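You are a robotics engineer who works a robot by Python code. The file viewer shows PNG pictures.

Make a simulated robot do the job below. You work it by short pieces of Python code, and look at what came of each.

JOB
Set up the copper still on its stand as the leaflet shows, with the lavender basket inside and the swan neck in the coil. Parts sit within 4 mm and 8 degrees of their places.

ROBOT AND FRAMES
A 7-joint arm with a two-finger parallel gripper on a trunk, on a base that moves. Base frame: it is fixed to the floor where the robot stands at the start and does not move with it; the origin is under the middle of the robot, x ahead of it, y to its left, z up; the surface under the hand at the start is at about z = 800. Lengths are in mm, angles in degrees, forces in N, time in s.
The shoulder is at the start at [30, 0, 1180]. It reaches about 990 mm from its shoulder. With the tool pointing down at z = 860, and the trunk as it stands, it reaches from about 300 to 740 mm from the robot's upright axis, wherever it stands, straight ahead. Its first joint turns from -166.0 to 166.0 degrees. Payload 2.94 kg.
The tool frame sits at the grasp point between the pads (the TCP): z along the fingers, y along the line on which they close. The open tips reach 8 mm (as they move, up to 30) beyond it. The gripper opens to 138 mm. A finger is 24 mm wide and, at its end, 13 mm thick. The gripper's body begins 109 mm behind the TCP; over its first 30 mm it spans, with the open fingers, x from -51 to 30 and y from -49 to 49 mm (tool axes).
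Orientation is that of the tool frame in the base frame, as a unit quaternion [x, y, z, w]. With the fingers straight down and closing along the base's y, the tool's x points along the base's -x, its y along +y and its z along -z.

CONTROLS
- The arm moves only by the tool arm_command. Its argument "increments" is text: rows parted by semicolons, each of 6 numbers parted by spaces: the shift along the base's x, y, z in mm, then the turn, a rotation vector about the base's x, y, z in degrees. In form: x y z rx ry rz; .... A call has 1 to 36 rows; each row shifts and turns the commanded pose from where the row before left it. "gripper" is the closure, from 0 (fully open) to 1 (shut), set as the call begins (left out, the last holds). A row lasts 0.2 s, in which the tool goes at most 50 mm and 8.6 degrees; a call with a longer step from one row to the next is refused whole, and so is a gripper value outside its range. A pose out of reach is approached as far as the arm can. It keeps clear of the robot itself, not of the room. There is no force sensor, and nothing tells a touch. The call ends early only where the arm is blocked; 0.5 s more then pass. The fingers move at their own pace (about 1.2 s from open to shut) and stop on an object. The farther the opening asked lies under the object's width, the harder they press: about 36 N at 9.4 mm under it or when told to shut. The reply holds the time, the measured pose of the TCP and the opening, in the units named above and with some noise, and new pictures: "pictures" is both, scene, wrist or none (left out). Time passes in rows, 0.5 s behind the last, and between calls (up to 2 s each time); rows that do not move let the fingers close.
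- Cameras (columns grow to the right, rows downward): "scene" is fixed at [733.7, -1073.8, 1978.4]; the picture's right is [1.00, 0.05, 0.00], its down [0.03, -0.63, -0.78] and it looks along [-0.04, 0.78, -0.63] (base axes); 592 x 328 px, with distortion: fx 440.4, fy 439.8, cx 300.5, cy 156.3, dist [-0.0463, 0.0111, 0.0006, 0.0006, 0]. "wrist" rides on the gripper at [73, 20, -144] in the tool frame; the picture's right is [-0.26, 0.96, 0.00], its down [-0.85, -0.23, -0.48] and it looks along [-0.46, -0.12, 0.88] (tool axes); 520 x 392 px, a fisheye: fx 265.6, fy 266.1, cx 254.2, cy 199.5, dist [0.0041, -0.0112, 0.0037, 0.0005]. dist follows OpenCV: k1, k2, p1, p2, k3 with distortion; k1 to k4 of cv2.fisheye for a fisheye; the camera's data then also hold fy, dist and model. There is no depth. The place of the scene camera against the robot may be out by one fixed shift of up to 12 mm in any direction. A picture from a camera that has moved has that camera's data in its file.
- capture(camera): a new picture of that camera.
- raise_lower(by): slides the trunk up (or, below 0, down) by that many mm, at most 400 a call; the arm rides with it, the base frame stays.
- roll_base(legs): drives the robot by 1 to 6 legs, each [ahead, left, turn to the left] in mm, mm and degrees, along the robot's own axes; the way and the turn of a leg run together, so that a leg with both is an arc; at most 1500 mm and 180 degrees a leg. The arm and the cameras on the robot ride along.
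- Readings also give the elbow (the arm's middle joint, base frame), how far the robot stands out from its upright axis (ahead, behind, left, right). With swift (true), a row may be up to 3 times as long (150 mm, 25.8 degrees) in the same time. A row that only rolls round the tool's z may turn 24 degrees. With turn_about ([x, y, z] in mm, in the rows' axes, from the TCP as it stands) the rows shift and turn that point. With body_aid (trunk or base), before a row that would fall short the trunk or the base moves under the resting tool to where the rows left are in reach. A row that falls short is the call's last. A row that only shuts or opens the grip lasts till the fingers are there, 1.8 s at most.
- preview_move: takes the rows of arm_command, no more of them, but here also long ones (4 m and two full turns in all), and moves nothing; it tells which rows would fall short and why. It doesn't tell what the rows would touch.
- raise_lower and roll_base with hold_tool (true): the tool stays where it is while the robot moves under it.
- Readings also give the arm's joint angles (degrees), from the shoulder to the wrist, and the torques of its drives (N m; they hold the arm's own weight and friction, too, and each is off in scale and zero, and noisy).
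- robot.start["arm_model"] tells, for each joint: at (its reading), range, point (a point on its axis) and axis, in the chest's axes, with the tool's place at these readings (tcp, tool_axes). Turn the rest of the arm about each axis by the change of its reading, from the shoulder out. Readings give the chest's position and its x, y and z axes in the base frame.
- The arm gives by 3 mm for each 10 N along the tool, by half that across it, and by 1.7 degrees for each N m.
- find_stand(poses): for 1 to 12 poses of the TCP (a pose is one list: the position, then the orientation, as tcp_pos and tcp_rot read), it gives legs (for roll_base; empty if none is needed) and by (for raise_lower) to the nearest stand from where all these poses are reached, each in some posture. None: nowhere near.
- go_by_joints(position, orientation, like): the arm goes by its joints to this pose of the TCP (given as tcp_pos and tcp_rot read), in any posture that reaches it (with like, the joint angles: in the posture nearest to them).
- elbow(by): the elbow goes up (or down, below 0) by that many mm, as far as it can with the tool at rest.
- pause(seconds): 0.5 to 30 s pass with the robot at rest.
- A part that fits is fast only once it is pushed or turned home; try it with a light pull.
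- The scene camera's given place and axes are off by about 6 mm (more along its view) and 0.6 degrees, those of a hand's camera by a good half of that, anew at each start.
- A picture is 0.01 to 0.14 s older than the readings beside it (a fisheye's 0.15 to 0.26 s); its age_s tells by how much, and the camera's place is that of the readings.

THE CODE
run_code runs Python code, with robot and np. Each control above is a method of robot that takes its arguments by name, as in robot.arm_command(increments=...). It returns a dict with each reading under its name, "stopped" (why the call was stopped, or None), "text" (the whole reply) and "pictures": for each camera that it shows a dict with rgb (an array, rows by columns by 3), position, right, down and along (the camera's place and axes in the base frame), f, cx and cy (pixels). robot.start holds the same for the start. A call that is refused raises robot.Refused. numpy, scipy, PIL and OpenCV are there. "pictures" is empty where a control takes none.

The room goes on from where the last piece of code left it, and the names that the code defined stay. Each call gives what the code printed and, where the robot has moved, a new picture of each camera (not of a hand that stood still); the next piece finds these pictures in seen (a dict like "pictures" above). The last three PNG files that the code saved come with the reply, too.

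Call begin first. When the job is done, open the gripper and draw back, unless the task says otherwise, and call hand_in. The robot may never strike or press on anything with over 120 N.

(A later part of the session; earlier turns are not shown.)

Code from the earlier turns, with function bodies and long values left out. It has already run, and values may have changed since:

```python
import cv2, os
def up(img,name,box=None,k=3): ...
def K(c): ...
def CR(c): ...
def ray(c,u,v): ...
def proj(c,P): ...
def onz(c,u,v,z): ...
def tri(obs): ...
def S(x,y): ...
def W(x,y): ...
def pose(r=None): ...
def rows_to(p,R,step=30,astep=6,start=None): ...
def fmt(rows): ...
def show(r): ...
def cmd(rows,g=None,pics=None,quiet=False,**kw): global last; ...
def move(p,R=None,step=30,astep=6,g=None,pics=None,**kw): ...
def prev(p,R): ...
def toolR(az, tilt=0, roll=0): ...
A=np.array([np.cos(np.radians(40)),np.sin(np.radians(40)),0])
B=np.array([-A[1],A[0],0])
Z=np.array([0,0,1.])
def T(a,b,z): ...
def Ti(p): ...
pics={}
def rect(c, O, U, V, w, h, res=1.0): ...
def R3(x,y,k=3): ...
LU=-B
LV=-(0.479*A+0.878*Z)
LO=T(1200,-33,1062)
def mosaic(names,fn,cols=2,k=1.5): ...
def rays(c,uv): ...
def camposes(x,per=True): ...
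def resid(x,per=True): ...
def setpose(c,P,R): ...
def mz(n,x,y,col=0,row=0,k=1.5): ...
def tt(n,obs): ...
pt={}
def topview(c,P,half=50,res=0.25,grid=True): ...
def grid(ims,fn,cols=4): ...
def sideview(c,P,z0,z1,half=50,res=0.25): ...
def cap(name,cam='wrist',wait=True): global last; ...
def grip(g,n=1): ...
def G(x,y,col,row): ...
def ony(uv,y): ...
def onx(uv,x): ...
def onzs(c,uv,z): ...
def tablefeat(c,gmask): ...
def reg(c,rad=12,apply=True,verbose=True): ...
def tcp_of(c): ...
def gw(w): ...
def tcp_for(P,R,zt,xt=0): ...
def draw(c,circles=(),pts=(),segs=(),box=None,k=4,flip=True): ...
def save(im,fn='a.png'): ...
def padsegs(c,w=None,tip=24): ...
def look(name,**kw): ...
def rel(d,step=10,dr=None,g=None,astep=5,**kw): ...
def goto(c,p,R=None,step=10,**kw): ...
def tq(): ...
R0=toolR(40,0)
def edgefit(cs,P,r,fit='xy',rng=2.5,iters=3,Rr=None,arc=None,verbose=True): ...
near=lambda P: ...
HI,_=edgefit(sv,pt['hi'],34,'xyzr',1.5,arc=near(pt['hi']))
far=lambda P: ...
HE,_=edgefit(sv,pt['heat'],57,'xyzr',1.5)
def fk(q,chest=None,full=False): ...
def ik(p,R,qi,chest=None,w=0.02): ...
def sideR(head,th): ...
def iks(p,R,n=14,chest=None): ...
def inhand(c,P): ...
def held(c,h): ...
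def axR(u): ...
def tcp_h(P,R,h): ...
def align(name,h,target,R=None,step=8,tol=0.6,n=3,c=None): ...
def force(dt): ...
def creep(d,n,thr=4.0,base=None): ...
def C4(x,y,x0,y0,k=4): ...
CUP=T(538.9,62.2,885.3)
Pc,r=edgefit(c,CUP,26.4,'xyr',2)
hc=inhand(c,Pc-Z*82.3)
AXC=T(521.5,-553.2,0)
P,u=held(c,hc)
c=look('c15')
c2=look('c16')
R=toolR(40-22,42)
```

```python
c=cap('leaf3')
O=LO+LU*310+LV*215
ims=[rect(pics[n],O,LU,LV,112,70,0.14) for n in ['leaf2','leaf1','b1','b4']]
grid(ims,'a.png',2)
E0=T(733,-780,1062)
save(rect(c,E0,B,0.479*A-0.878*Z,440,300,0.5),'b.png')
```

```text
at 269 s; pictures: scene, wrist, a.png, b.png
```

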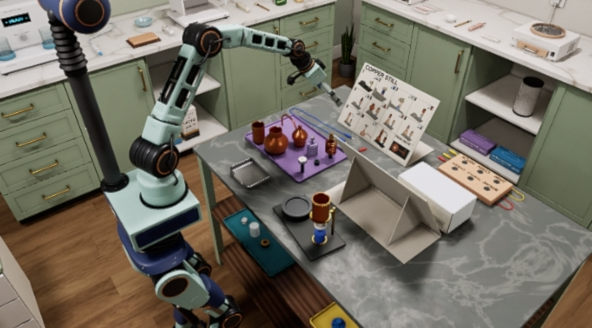

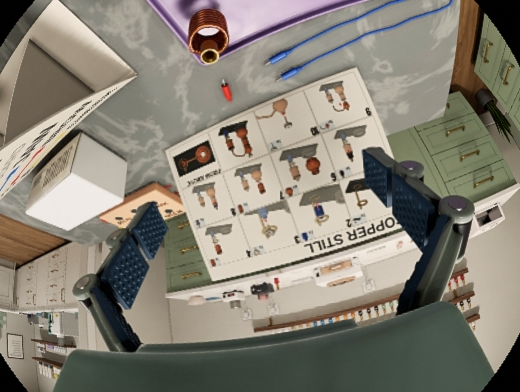

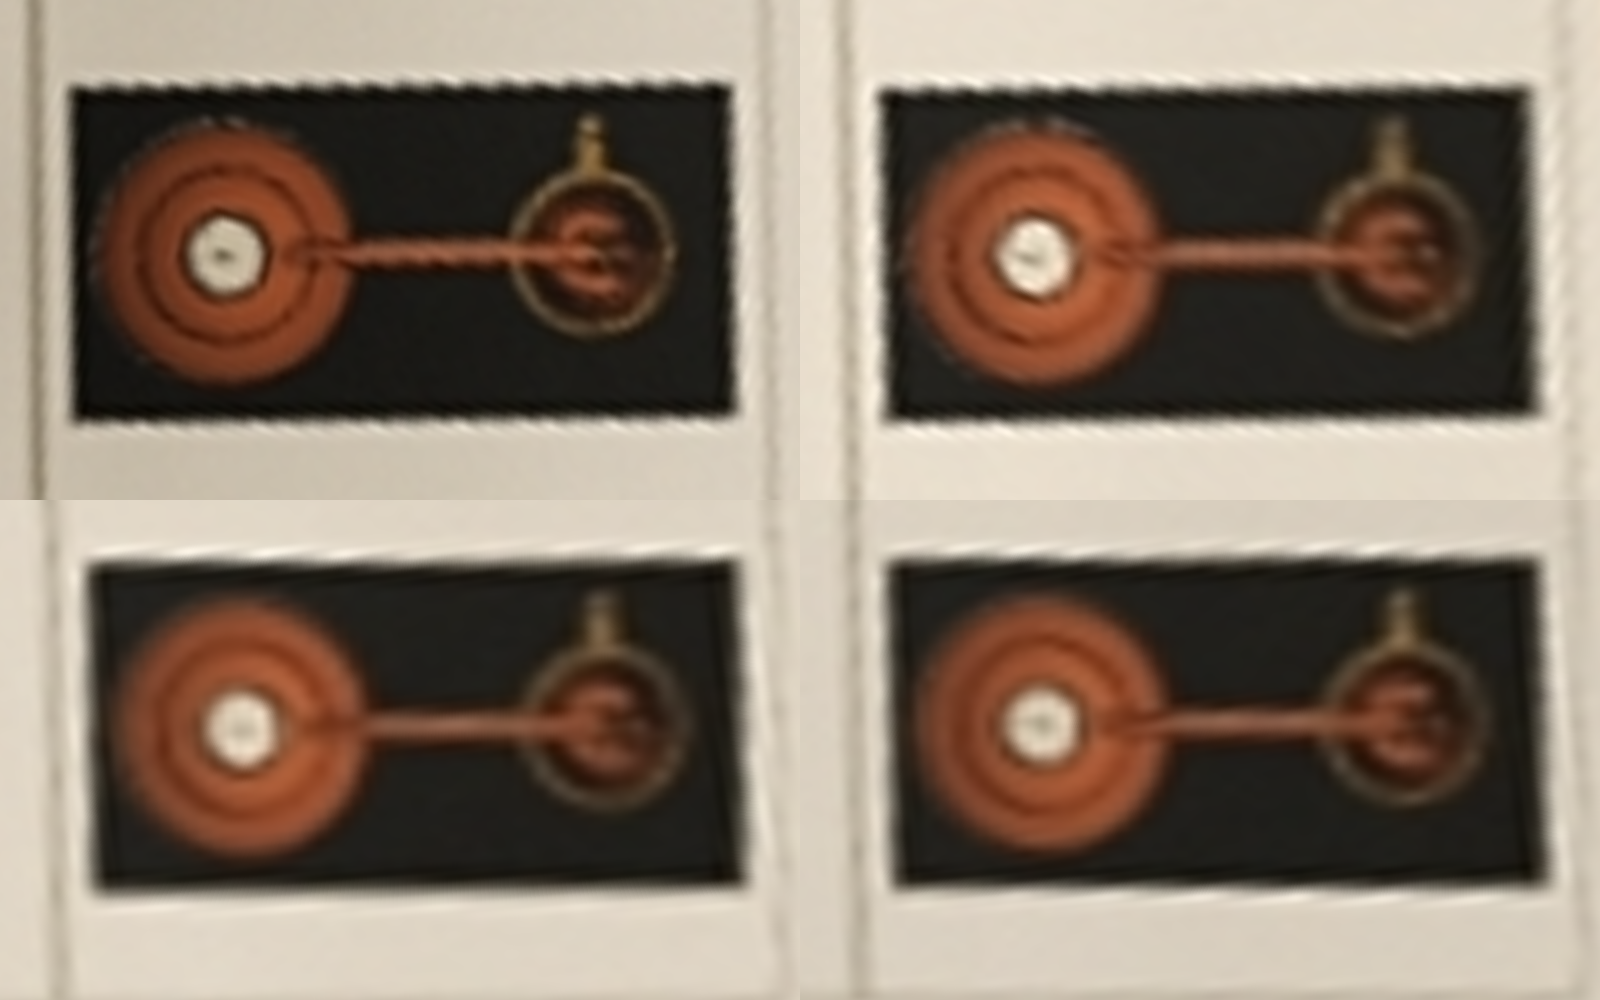

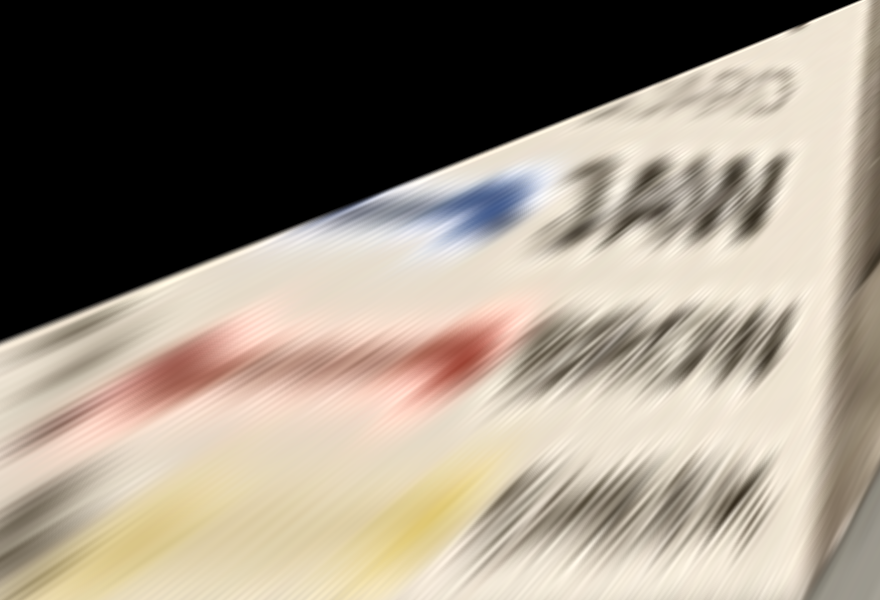

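```python
Rk=toolR(40,0)
prev(T(849,-222,975),Rk)
move(T(840,-215,1030),Rk,step=25,g=gw(42)); c=look('k1',rad=20)
move(T(849,-222,972),Rk,step=15); c=look('k2')
KS,r=edgefit([pics[n] for n in ['k1','k2','b1','b4']],pt['coil'],9.2,'xyzr',2,arc=far(pt['coil']))
save(draw(c,[(KS,r),(KS-Z*24,r),(KS-Z*37,23.5),(KS-Z*93,23.5),(KS-Z*123,8.5)],segs=padsegs(c),box=(170,130,350,310),k=6))
grid([sideview(pics[v],KS,795,945,40,0.2) for v in ['lv2','f3','f6','f9']],'b.png',4)
```

```text
would fall short: row 5 (row 5: the arm is stretched; short by 6.0 mm and 2.0 degrees; no clear posture reaches the last pose from here; it does with the base 100.0 mm ahead and 0.0 to the left; it does with the tool turned by [10.0, -12.0, 0.0] degrees about the base axes; with body_aid the robot looks for a place from which the rows are in reach)
t 270.6 tcp [ 781.6  372.9 1030.1] z [0.007, 0.005, -1.0] x [-0.767, -0.641, -0.008] w 41.5 stop None q [-4.3, 71.9, -3.7, 17.0, 3.5, 90.8, 2.7]
reg 265 pts, shift [ 0.69 -0.01  0.02] rot [ 0.04 -0.02  0.02] err 0.33
tcp est [ 838.78 -216.8  1029.76] read [ 839.  -216.7 1029.8] w 41.5
t 272.1 tcp [ 787.4  372.6 1001.7] z [0.007, 0.005, -1.0] x [-0.769, -0.639, -0.008] w 41.5 stop None q [-4.0, 74.7, -3.8, 15.3, 3.7, 89.6, 2.6]
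reg 223 pts, shift [0.26 0.46 0.14] rot [ 0.03 -0.   -0.02] err 0.41
tcp est [ 843.08 -220.05 1001.59] read [ 842.4  -220.73 1001.8 ] w 41.5
fit [ 849.71 -222.6   929.27] r 9.47 n 184 med 0.27
at 273 s; pictures: scene, wrist, a.png, b.png
```

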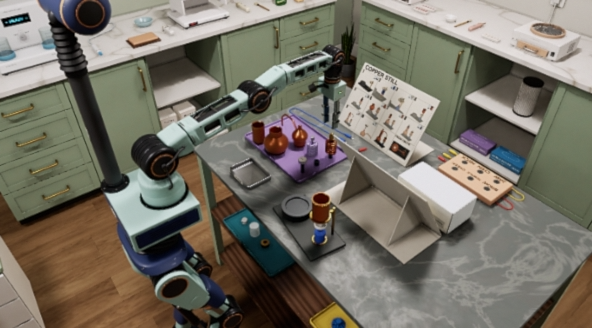

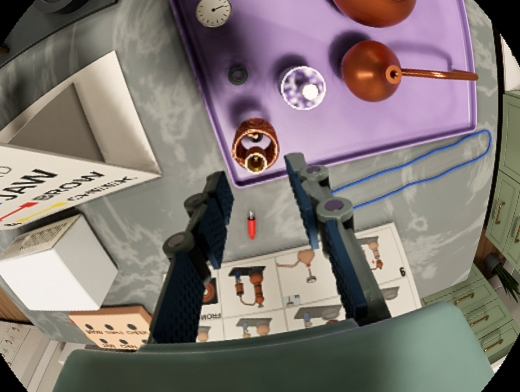

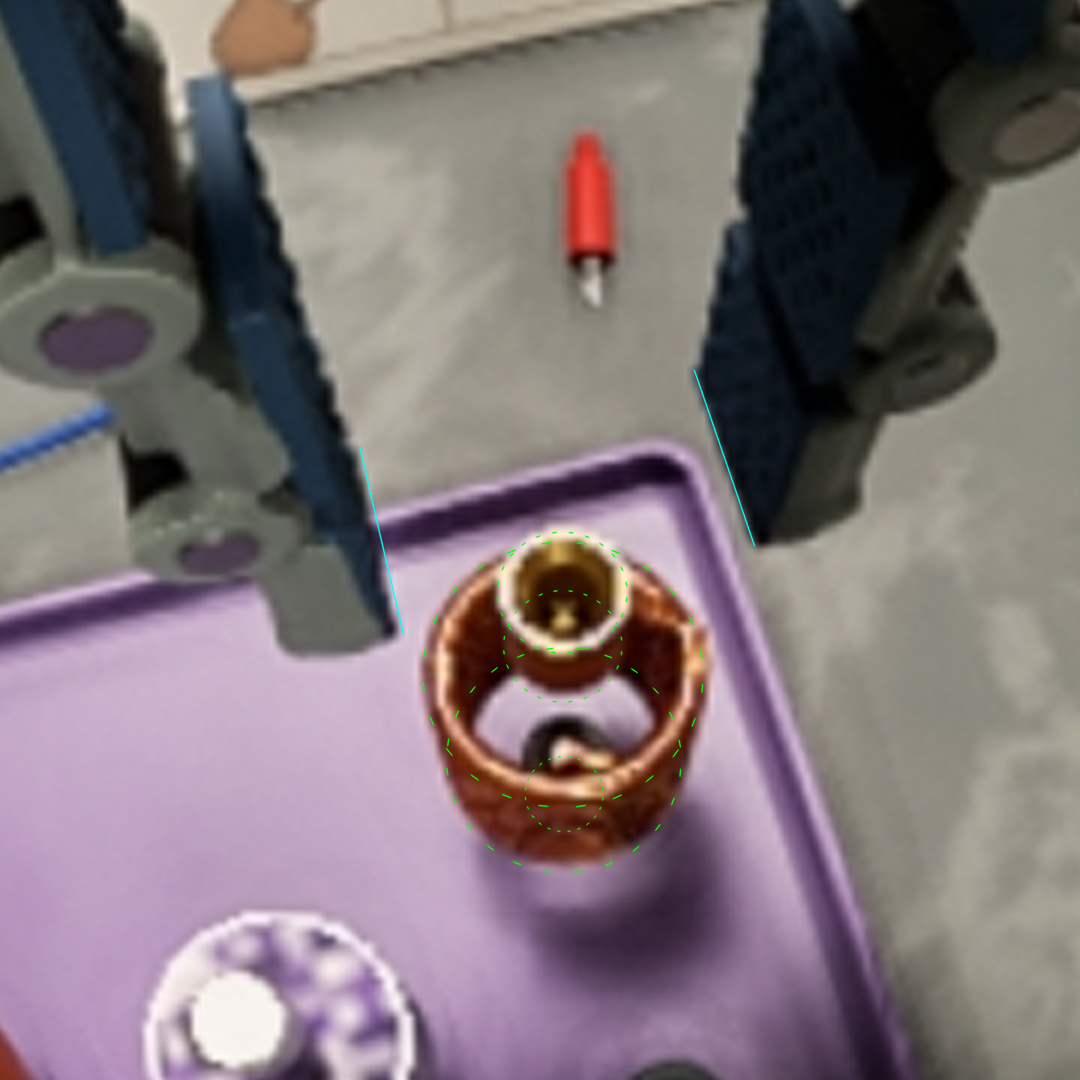

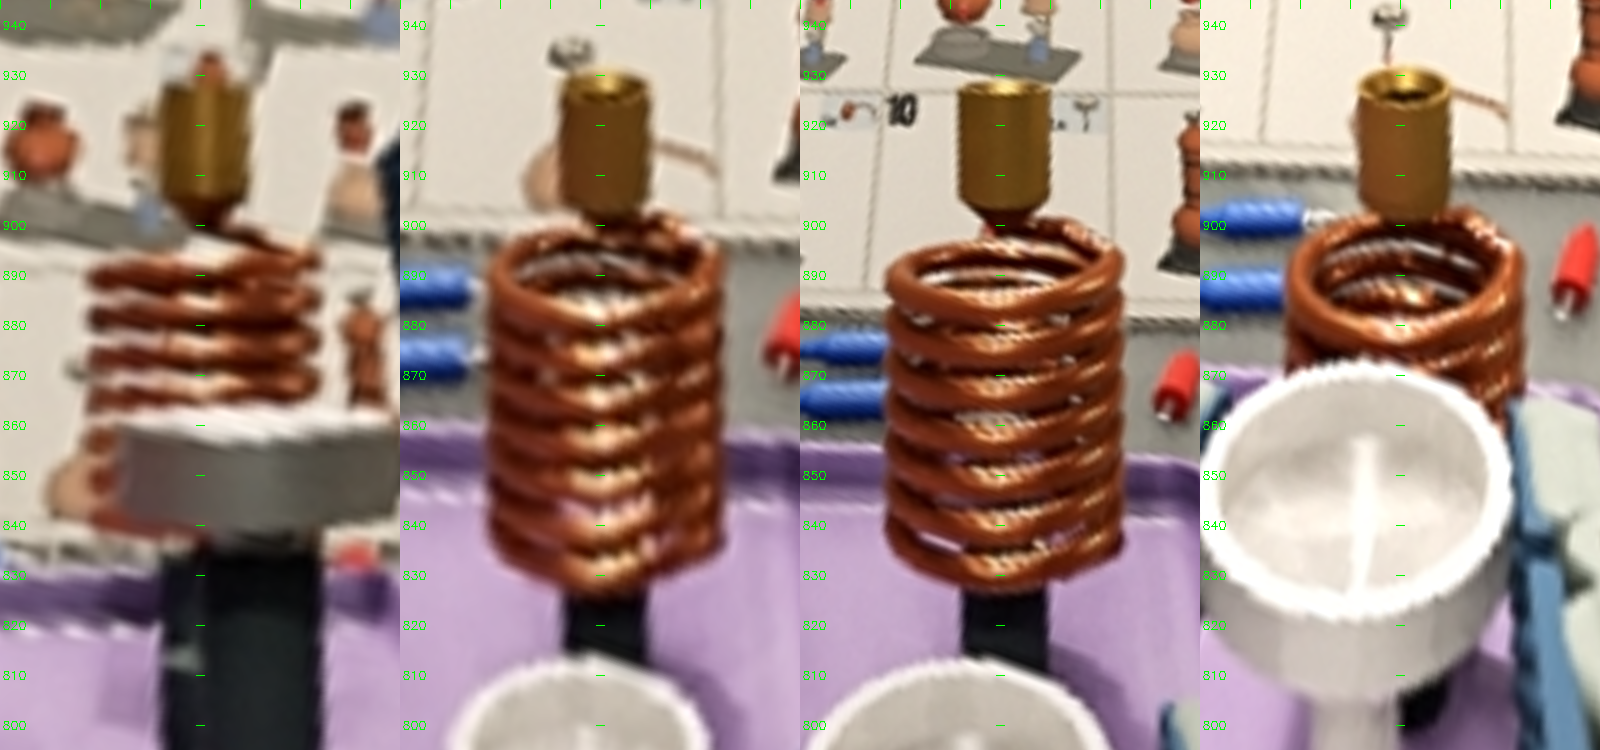

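```python
Rk=toolR(40,12); KS=T(849.6,-223.1,929)
pk=tcp_for(KS-Z*19,Rk,24); print(Ti(pk))
goto(c,pk+Z*38,Rk,step=12); c=look('k3')
P,r=edgefit(c,KS,9.3,'xyr',2,arc=far(KS))
goto(c,pk,Rk,step=8,g=gw(36)); c=look('k4')
P,r=edgefit(c,KS,9.3,'xyr',2,arc=far(KS))
ims=[draw(pics[n],[(KS,9.3),(KS-Z*24,9.3),(KS-Z*37,23.5),(KS-Z*93,23.5),(KS-Z*122,8.5)],segs=padsegs(pics[n]),box=(180,130,340,310),k=5) for n in('k3','k4')]
grid(ims,'a.png',2)
```

```text
[ 844.61 -223.1   933.48]
t 273.6 tcp [788.6 372.  972.7] z [0.154, 0.135, -0.979] x [-0.749, -0.63, -0.205] w 41.5 stop None q [-5.3, 56.3, -3.9, 57.6, 3.5, 54.4, 0.9]
reg 224 pts, shift [1.78 0.1  0.65] rot [ 0.04 -0.09 -0.12] err 0.39
tcp est [ 843.99 -221.74  972.7 ] read [ 843.42 -221.84  972.5 ] w 41.5
fit [ 849.64 -222.85  929.  ] r 9.67 n 48 med 0.10
t 275.5 tcp [791.1 370.4 933.8] z [0.161, 0.133, -0.978] x [-0.747, -0.632, -0.209] w 35.4 stop None q [-5.2, 59.4, -3.9, 58.4, 3.4, 50.3, 0.8]
reg 181 pts, shift [ 1.08  0.06 -0.07] rot [-0.02 -0.03 -0.07] err 0.39
tcp est [ 845.64 -225.01  933.08] read [ 844.11 -224.77  933.8 ] w 35.4
fit [ 849.44 -222.95  929.  ] r 9.36 n 45 med 0.11
at 276 s; pictures: scene, wrist, a.png
```

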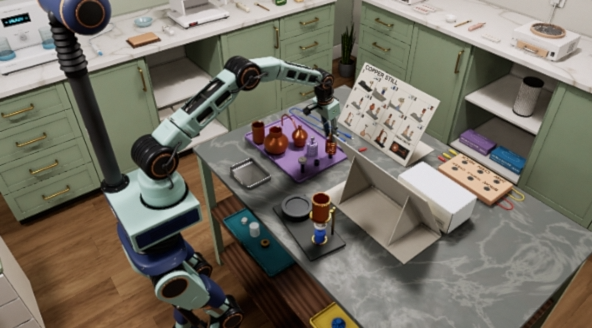

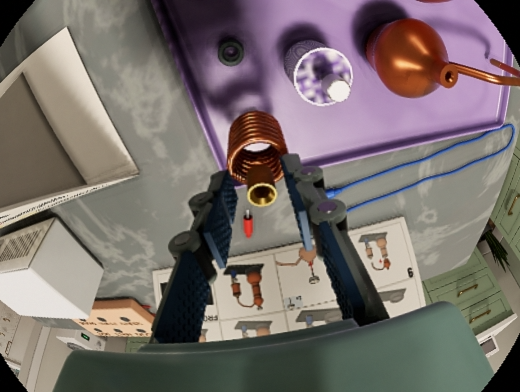

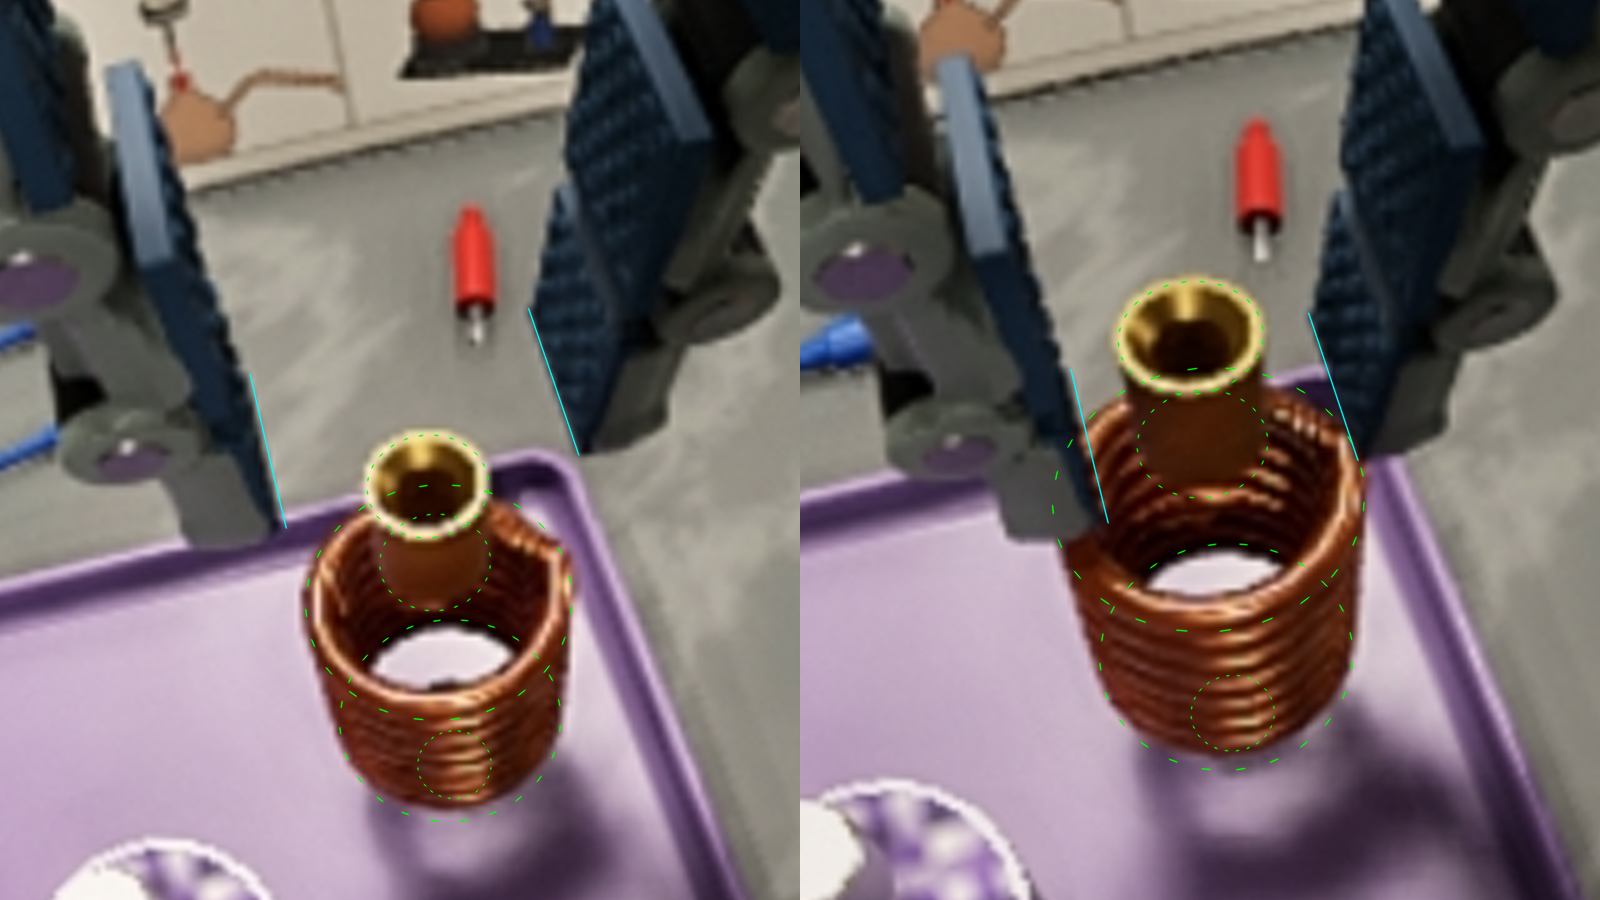

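```python
KS=T(849.5,-223.0,929)
goto(c,tcp_for(KS-Z*19,Rk,24),step=8); c=look('k5')
ims=[]
for v in ['t3','t4','t5','t6','t8','t10','tray2','b1','b4','k1','k2','c12']:
    cc=pics[v]; im=draw(cc,[(KS,9.3),(KS-Z*38,23.5),(KS-Z*92,23.5),(KS-Z*122,8.5)],k=5,flip=False)
    u0,v0=(proj(cc,KS-Z*60)[0]*5).astype(int); im=np.pad(im,((250,250),(250,250),(0,0)))[v0+50:v0+450,u0+50:u0+450]
    im=np.rot90(im,2).copy(); cv2.putText(im,v,(5,20),0,.7,(255,255,0),2); ims.append(im)
grid(ims,'a.png',4)
```

```text
t 276.5 tcp [789.2 371.2 932.5] z [0.161, 0.133, -0.978] x [-0.747, -0.632, -0.209] w 35.4 stop None q [-5.5, 59.1, -4.0, 58.8, 3.4, 50.1, 1.0]
reg 211 pts, shift [ 1.23  0.6  -0.19] rot [ 0.02 -0.   -0.06] err 0.40
tcp est [ 844.35 -222.28  933.21] read [ 843.25 -223.14  932.5 ] w 35.4
at 277 s; pictures: scene, wrist, a.png
```

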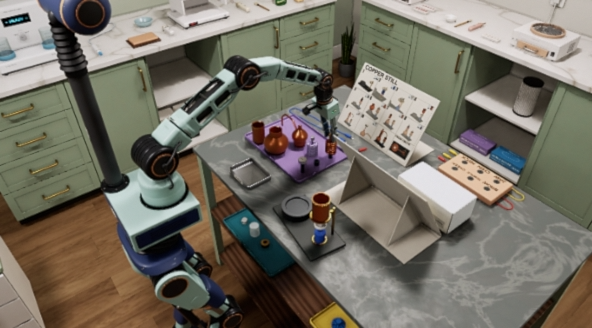

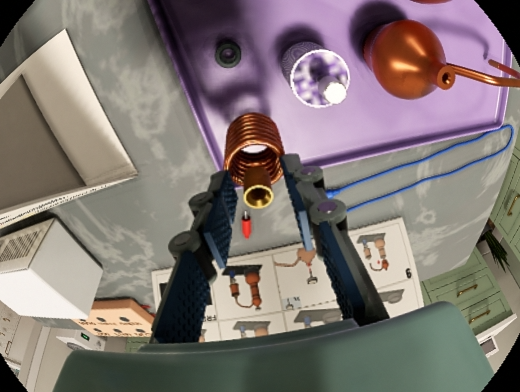

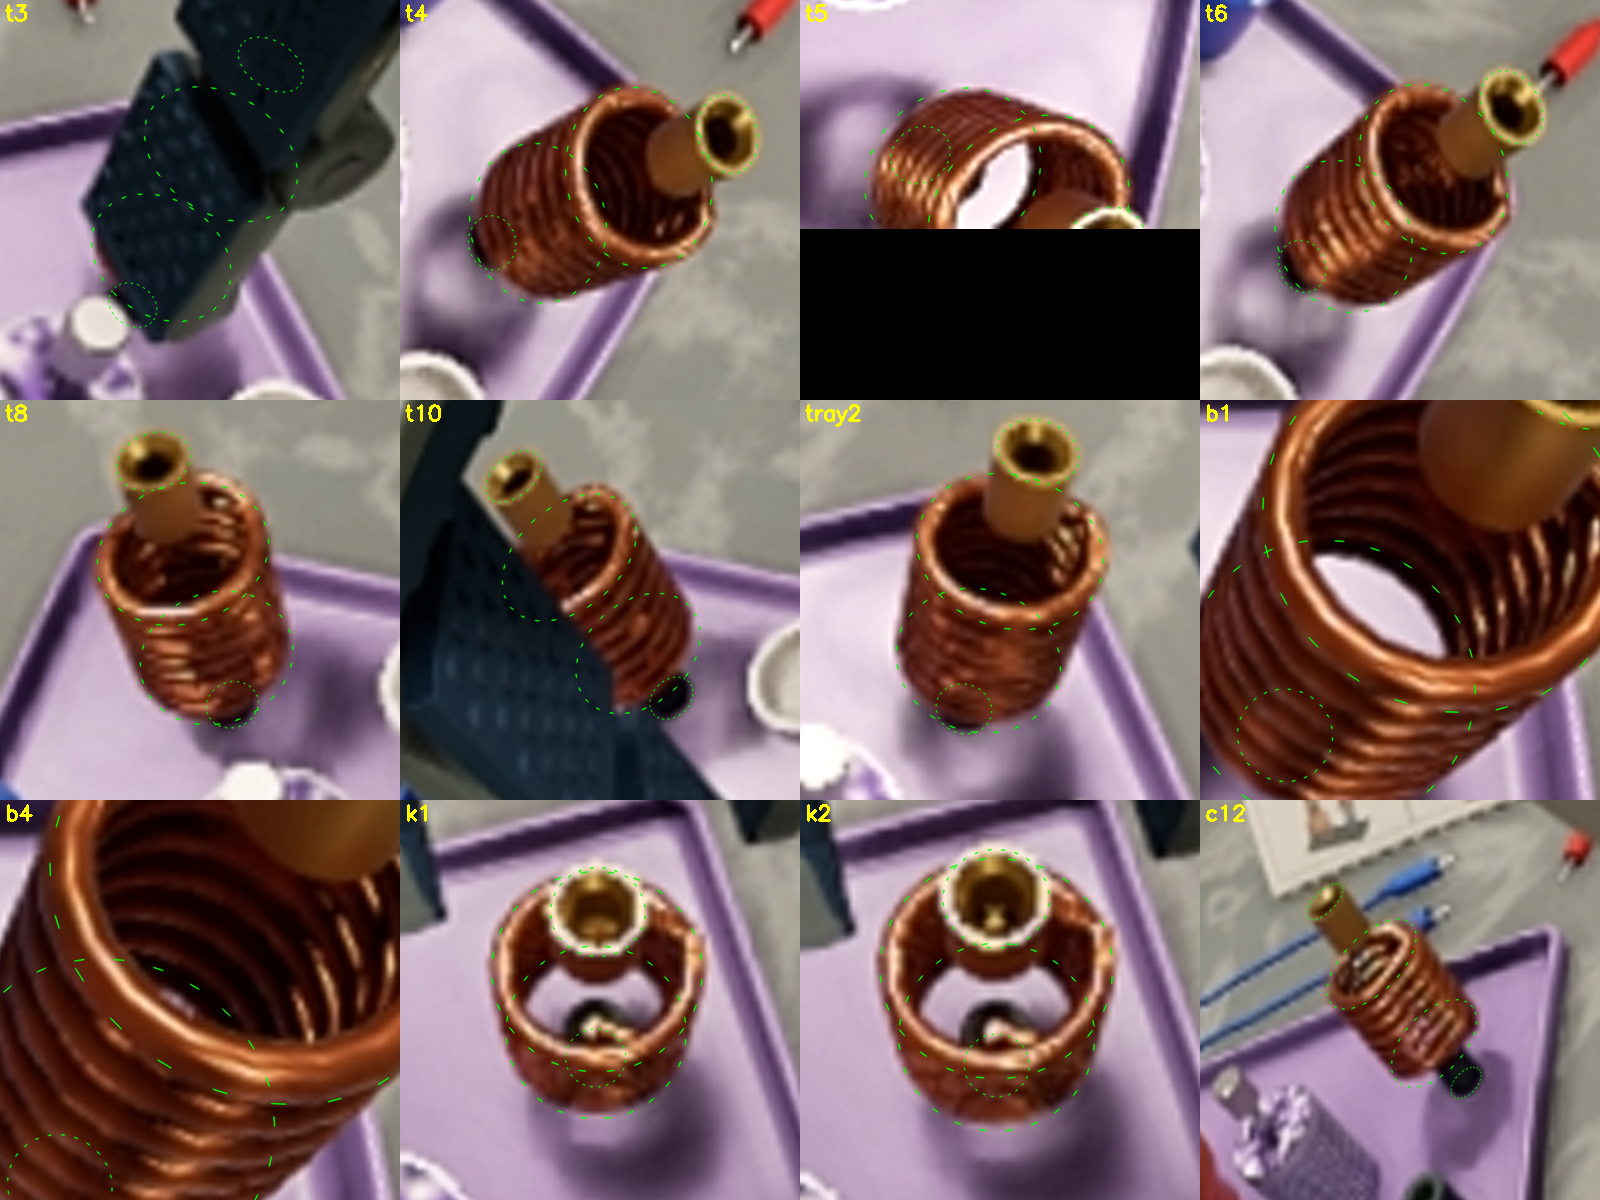

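```python
grip(gw(11),2); c=look('k6')
P,r=edgefit(c,KS,9.3,'xy',1.5,arc=lambda c,U:(U@A)>0.5)
hk=inhand(c,KS-Z*121); print(hk)
b=creep(Z*4,3,thr=6)
rel(Z*24,step=6); c=look('k7')
rel(Z*50,step=12); c=look('k8'); cap('k8s',cam='scene',wait=False)
def coilc(c):
    P,u=held(c,hk); Rr=axR(u); G=(0,255,0)
    return [(P+u*121,9.3,G,Rr),(P+u*83,23.5,G,Rr),(P+u*29,23.5,G,Rr),(P,3,(255,255,0),Rr)]
grid([draw(pics[n],coilc(pics[n]),box=(200,160,320,310),k=4) for n in('k6','k7','k8')],'a.png',3)
up(pics['k8s']['rgb'],'b.png',(300,100,360,170),12)
```

```text
t 278.4 tcp [789.4 371.1 932.4] z [0.16, 0.135, -0.978] x [-0.747, -0.631, -0.209] w 19.3 stop None q [-5.4, 59.1, -3.9, 58.8, 3.4, 50.1, 1.0]
reg 221 pts, shift [ 1.33  0.46 -0.08] rot [ 0.04  0.03 -0.07] err 0.41
tcp est [ 844.47 -222.32  933.15] read [ 843.25 -223.14  932.4 ] w 19.3
fit [ 849.03 -223.19  929.  ] r 9.30 n 17 med 0.21
(array([ 21.33,  -0.41, 123.42]), array([-0.21, -0.  , -0.98]))
0 [ 843.82 -223.09  936.7 ] F [0. 0. 0.] 19.3
1 [ 843.   -222.66  941.1 ] F [-1.2 -0.1  1.1] 19.3
2 [ 841.99 -222.47  946.2 ] F [-0.8 -0.1  1.1] 19.3
t 281.9 tcp [789.1 371.9 970.2] z [0.161, 0.133, -0.978] x [-0.747, -0.632, -0.209] w 19.3 stop None q [-5.5, 56.3, -4.0, 58.0, 3.2, 53.7, 1.1]
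reg 232 pts, shift [2.04 1.29 0.88] rot [ 0.04  0.02 -0.06] err 0.38
tcp est [ 844.56 -221.69  969.82] read [ 843.27 -221.72  970.5 ] w 19.3
t 283.8 tcp [ 788.8  371.7 1019.3] z [0.161, 0.133, -0.978] x [-0.747, -0.632, -0.209] w 19.3 stop None q [-5.5, 53.3, -4.1, 55.3, 3.0, 59.4, 1.2]
reg 261 pts, shift [ 0.22 -0.2  -0.13] rot [ 0.13 -0.02 -0.09] err 0.41
tcp est [ 844.25 -222.16 1019.74] read [ 843.24 -222.22 1018.9 ] w 19.3
at 284 s; pictures: scene, wrist, a.png, b.png
```

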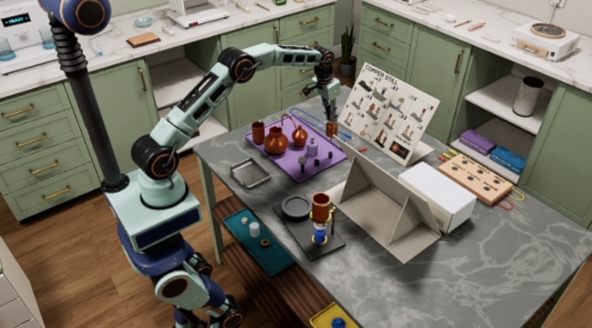

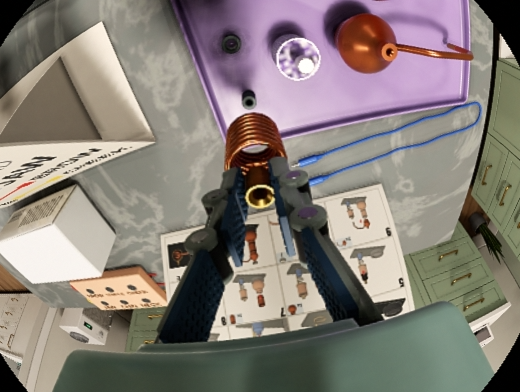

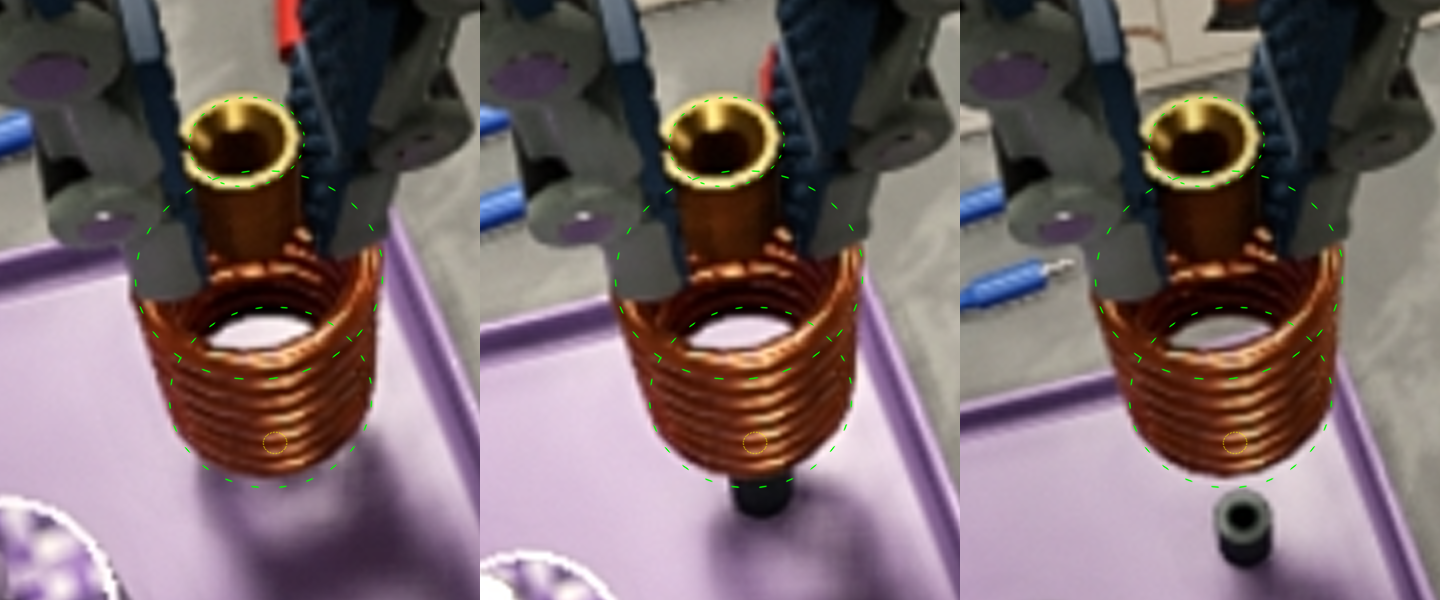

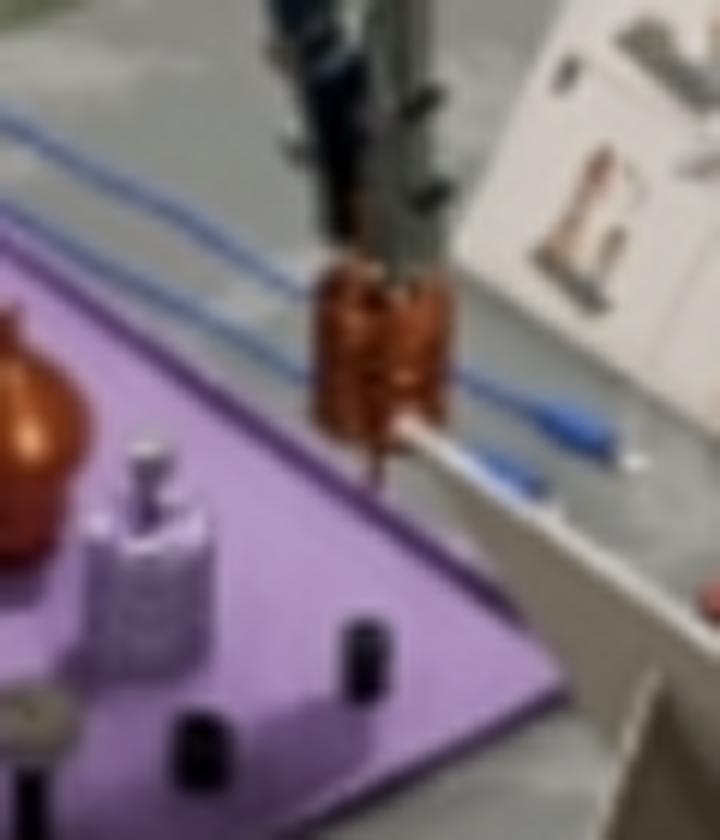

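```python
hk=(hk[0]+np.array([0,0.5,0]),hk[1])
Rk2=toolR(40-7.9,12)
move(T(760,-215,1090),Rk,step=20)
move(T(570,-260,1175),Rk,step=25)
move(tcp_h(AXC+Z*1040,Rk2,hk),Rk2,step=25)
c=look('k9'); P,u=held(c,hk); print(Ti(P),Ti(u))
CT=T(521.8,-553.5,1013.3)
P2,r=edgefit(c,CT,26.2,'xyr',2,arc=lambda c,U:(U@A)<0.2)
save(draw(c,coilc(c)+[(CT,26.2),(CT,29),(HE,56.4)],box=(120,130,400,360),k=5))
```

```text
t 285.9 tcp [ 721.3  323.8 1089.5] z [0.158, 0.131, -0.979] x [-0.755, -0.622, -0.205] w 19.3 stop None q [-7.5, 34.4, -4.6, 77.6, 2.3, 56.2, 2.6]
t 288.1 tcp [ 602.7  166.6 1176.5] z [0.163, 0.129, -0.978] x [-0.748, -0.631, -0.208] w 19.3 stop None q [-7.6, 0.6, -7.6, 111.0, 0.1, 56.3, -0.9]
t 291.0 tcp [ 753.3  -90.5 1164.4] z [0.178, 0.114, -0.977] x [-0.827, -0.521, -0.211] w 19.3 stop None q [18.0, 11.4, -26.4, 101.3, 14.4, 59.4, -42.8]
reg 389 pts, shift [ 0.54 -0.06 -0.8 ] rot [ 0.04 -0.04 -0.02] err 0.23
tcp est [ 518.51 -552.49 1164.9 ] read [ 519.08 -553.31 1164.2 ] w 19.3
[ 523.99 -552.86 1039.78] [-0. -0.  1.]
fit [ 521.59 -553.46 1013.3 ] r 26.06 n 49 med 0.19
at 292 s; pictures: scene, wrist, a.png
```

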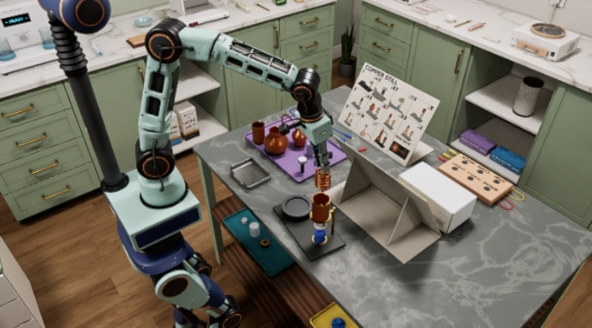

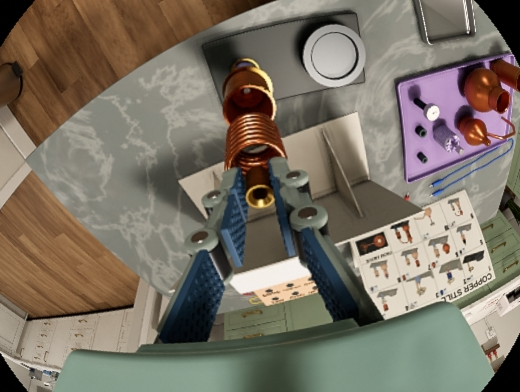

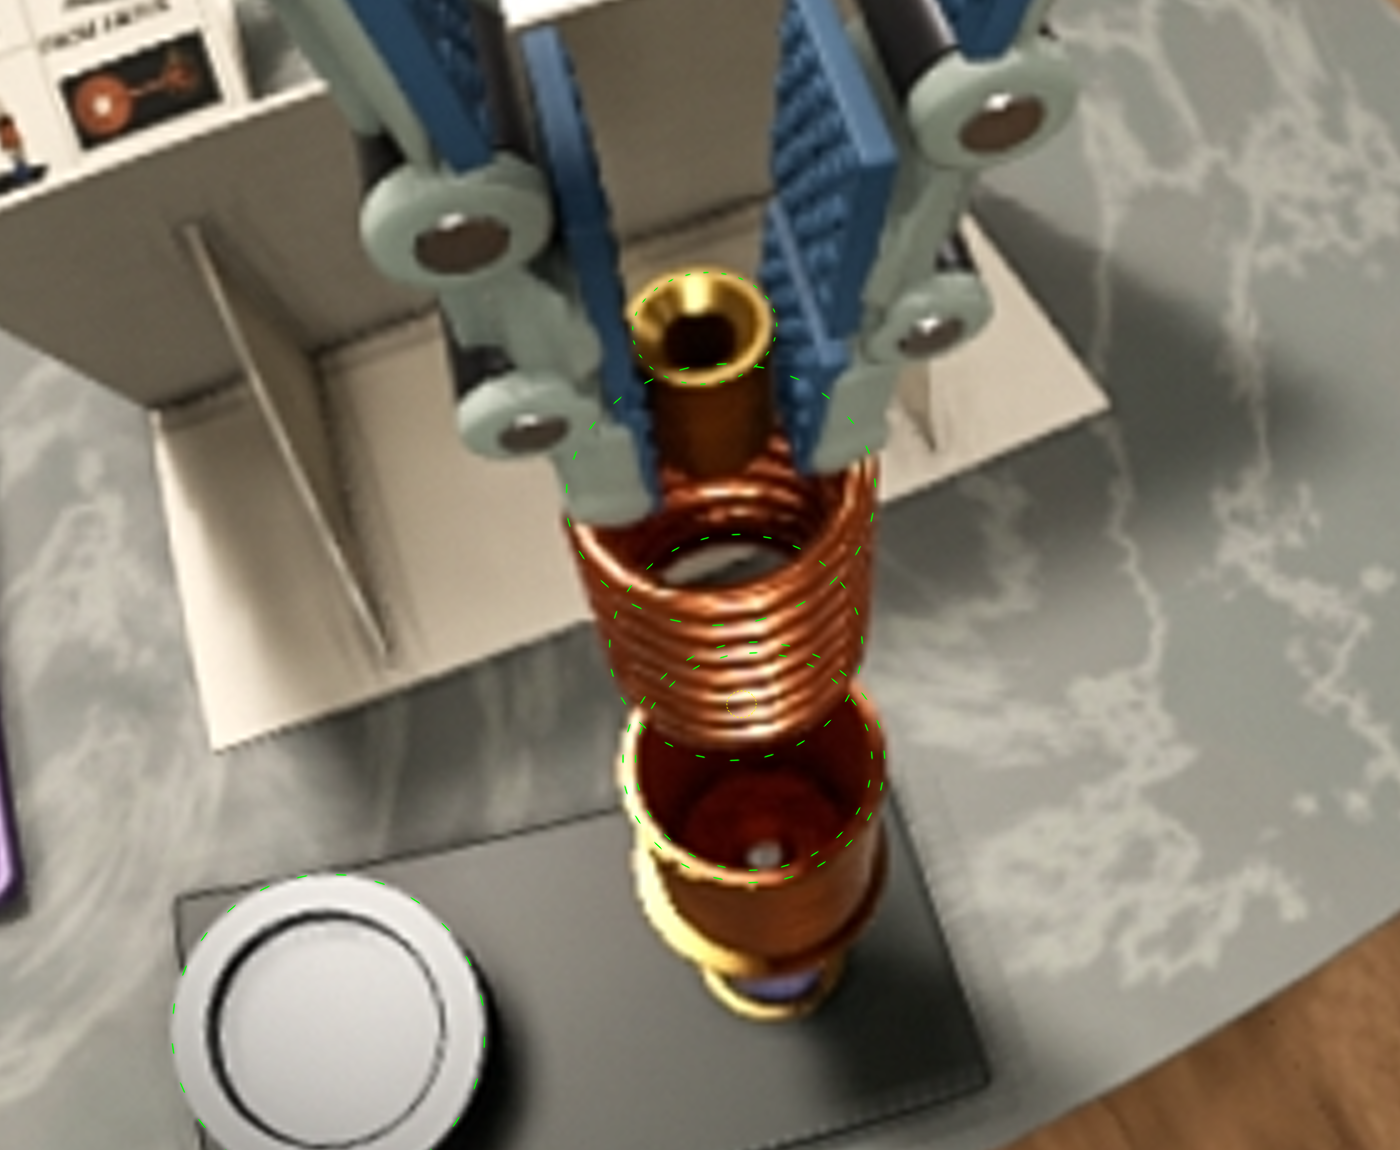

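```python
CX=T(521.7,-553.5,0)
c=align('k10',hk,CX+Z*995,c=c,step=10)
b=creep(-Z*3,7,thr=2.5)
c=look('k11'); P,u=held(c,hk); print(Ti(P),Ti(u))
grid([draw(pics[n],coilc(pics[n])+[(CT,26.2),(CT,29)],box=(200,170,330,320),k=6) for n in('k10','k11')],'a.png',2)
```

```text
part at [ 523.99 -552.86 1039.78] err [ -2.29  -0.64 -44.78] tilt [-0.23  0.24  0.  ]
reg 405 pts, shift [ 1.63 -0.2  -0.49] rot [ 0.   -0.09 -0.  ] err 0.23
tcp est [ 515.37 -552.24 1119.43] read [ 514.23 -550.54 1119.2 ] w 19.3
  part at [ 520.75 -552.57  994.3 ] err [ 0.95 -0.93  0.7 ] tilt [-0.25  0.2   0.  ]
reg 395 pts, shift [ 0.49 -0.35 -0.42] rot [ 0.1   0.   -0.05] err 0.24
tcp est [ 516.02 -554.01 1120.43] read [ 515.65 -553.04 1120.1 ] w 19.3
  part at [ 521.43 -554.32  995.29] err [ 0.27  0.82 -0.29] tilt [-0.26  0.21  0.  ]
reg 399 pts, shift [ 0.38  0.28 -1.1 ] rot [ 0.05 -0.13  0.02] err 0.24
tcp est [ 515.91 -552.54 1120.1 ] read [ 514.37 -552.23 1119.8 ] w 19.3
  part at [ 521.38 -552.9   994.97] err [ 0.32 -0.6   0.03]
0 [ 516.18 -551.79 1116.3 ] F [0. 0. 0.] 19.3
1 [ 516.02 -553.22 1112.4 ] F [-0.4  0.2  0.8] 19.3
2 [ 515.84 -551.11 1110.1 ] F [-0.5 -0.1  0.5] 19.3
3 [ 515.43 -552.99 1107.2 ] F [ 0.1 -0.4 -0.5] 19.3
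4 [ 516.09 -553.15 1106.  ] F [-0.2 -0.4 -0.4] 19.3
5 [ 515.42 -552.85 1102.3 ] F [-0.6  0.   1. ] 19.3
6 [ 515.76 -553.53 1097.6 ] F [ 0.1 -0.2 -0.7] 19.3
reg 376 pts, shift [ 0.17 -0.38 -0.45] rot [ 0.09 -0.05  0.02] err 0.25
tcp est [ 516.88 -553.17 1098.39] read [ 515.76 -553.53 1097.9 ] w 19.3
[ 522.27 -553.57  973.26] [-0. -0.  1.]
at 300 s; pictures: scene, wrist, a.png
```

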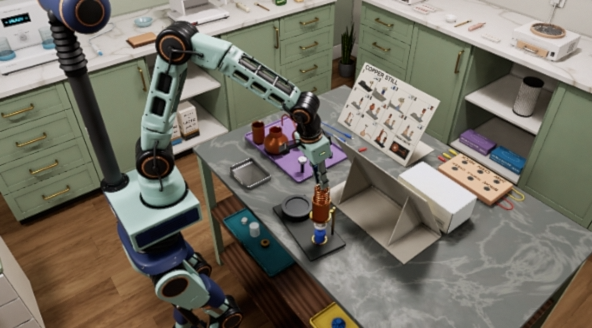

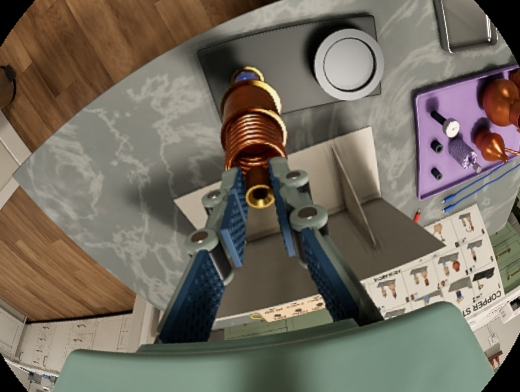

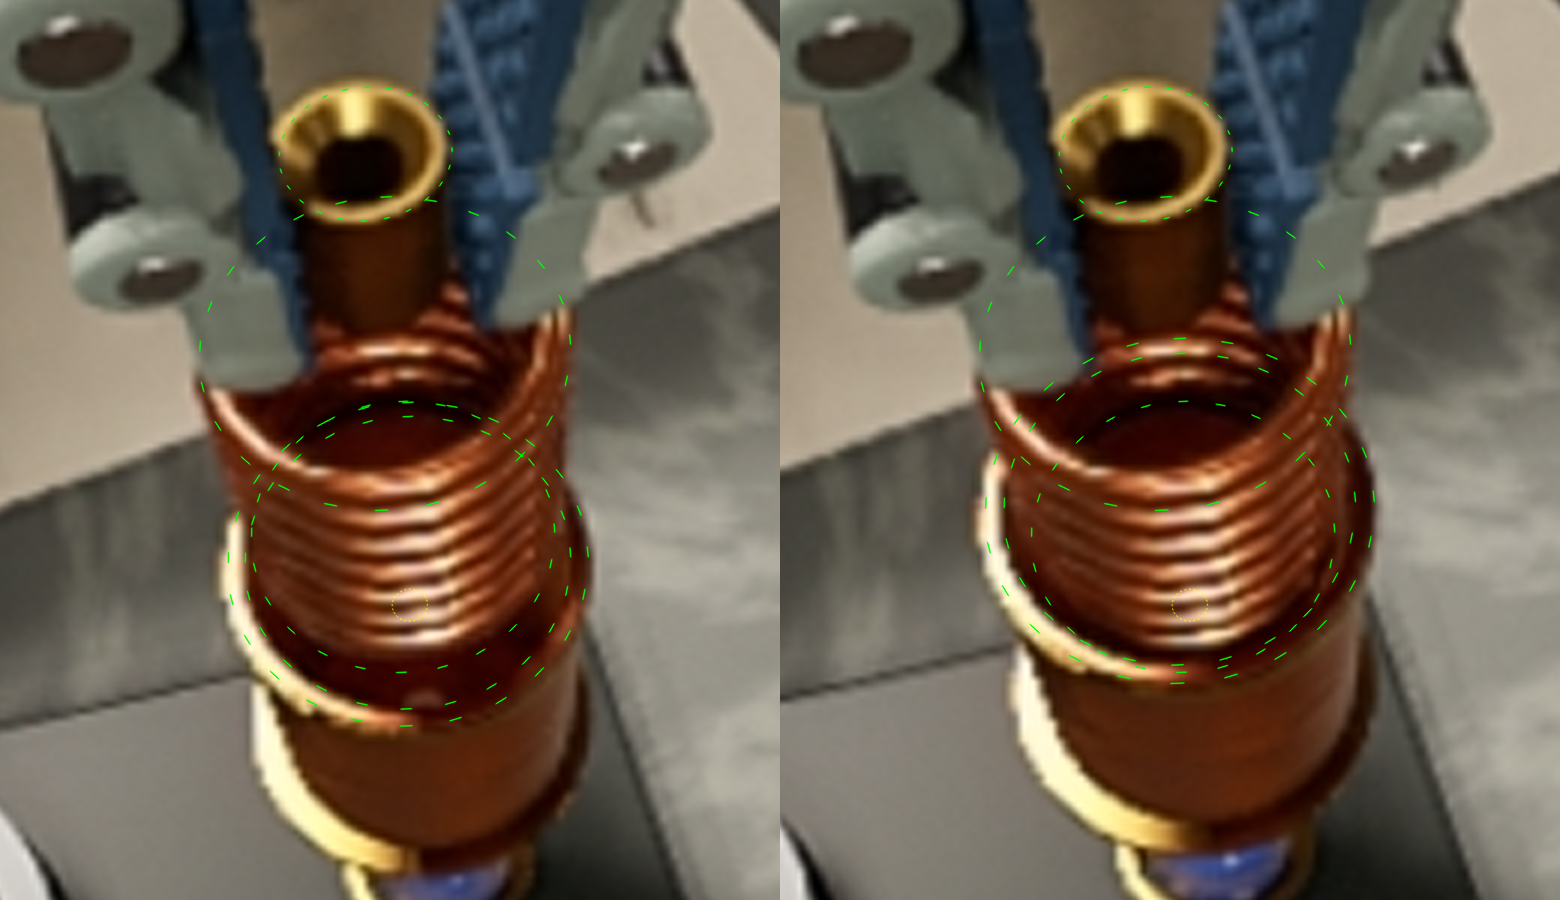

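```python
rel(T(-0.4,-0.3,0)-Z*5)
b=creep(-Z*3,21,thr=3.5)
c=look('k12'); P,u=held(c,hk); print(Ti(P),Ti(u))
save(draw(c,coilc(c)+[(CT,26.2),(CT,29)],box=(190,160,340,330),k=6))
```

```text
t 300.7 tcp [ 751.1  -92.1 1093. ] z [0.177, 0.117, -0.977] x [-0.827, -0.521, -0.213] w 19.3 stop None q [20.0, 15.7, -25.0, 108.3, 18.6, 49.1, -47.7]
0 [ 515.07 -553.73 1091.3 ] F [0. 0. 0.] 19.3
1 [ 516.03 -553.36 1088.8 ] F [-0.1  0.1  0.4] 19.3
2 [ 514.86 -553.68 1084.7 ] F [-0.2  0.   0.4] 19.3
3 [ 515.74 -554.03 1081.2 ] F [-0.5  0.1  0.9] 19.3
4 [ 515.27 -553.5  1079.  ] F [-0.3  0.4  1. ] 19.3
5 [ 515.77 -554.45 1076.2 ] F [-0.2  0.3  0.1] 19.3
6 [ 515.67 -554.1  1074.  ] F [-0.2  0.1  0.4] 19.3
7 [ 517.16 -553.26 1071.1 ] F [-0.1 -0.   0.4] 19.3
8 [ 516.04 -554.28 1067.2 ] F [ 0.7 -0.1 -0.9] 19.3
9 [ 515.98 -553.58 1064.3 ] F [ 0.2  0.  -0.2] 19.3
10 [ 515.54 -553.34 1060.6 ] F [-0.   0.1  0.3] 19.3
11 [ 515.87 -553.09 1058.5 ] F [0. 0. 1.] 19.3
12 [ 515.53 -554.12 1055.  ] F [ 0.3  0.5 -0.3] 19.3
13 [ 513.95 -553.05 1051.6 ] F [0.4 0.5 0. ] 19.3
14 [ 515.92 -554.44 1049.9 ] F [0.1 0.3 0.3] 19.3
15 [ 515.85 -554.51 1046.1 ] F [ 0.6 -0.1 -0.7] 19.3
16 [ 514.39 -555.64 1042.3 ] F [0.1 1.  1.3] 19.3
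17 [ 514.83 -553.4  1041.9 ] F [-0.5 -0.2  4.2] 19.3
touch
reg 390 pts, shift [ 0.92 -1.13 -0.24] rot [ 0.1  -0.09 -0.11] err 0.25
tcp est [ 515.87 -554.97 1042.65] read [ 514.96 -553.24 1041.9 ] w 19.3
[ 521.34 -555.29  917.52] [-0. -0.  1.]
at 311 s; pictures: scene, wrist, a.png
```

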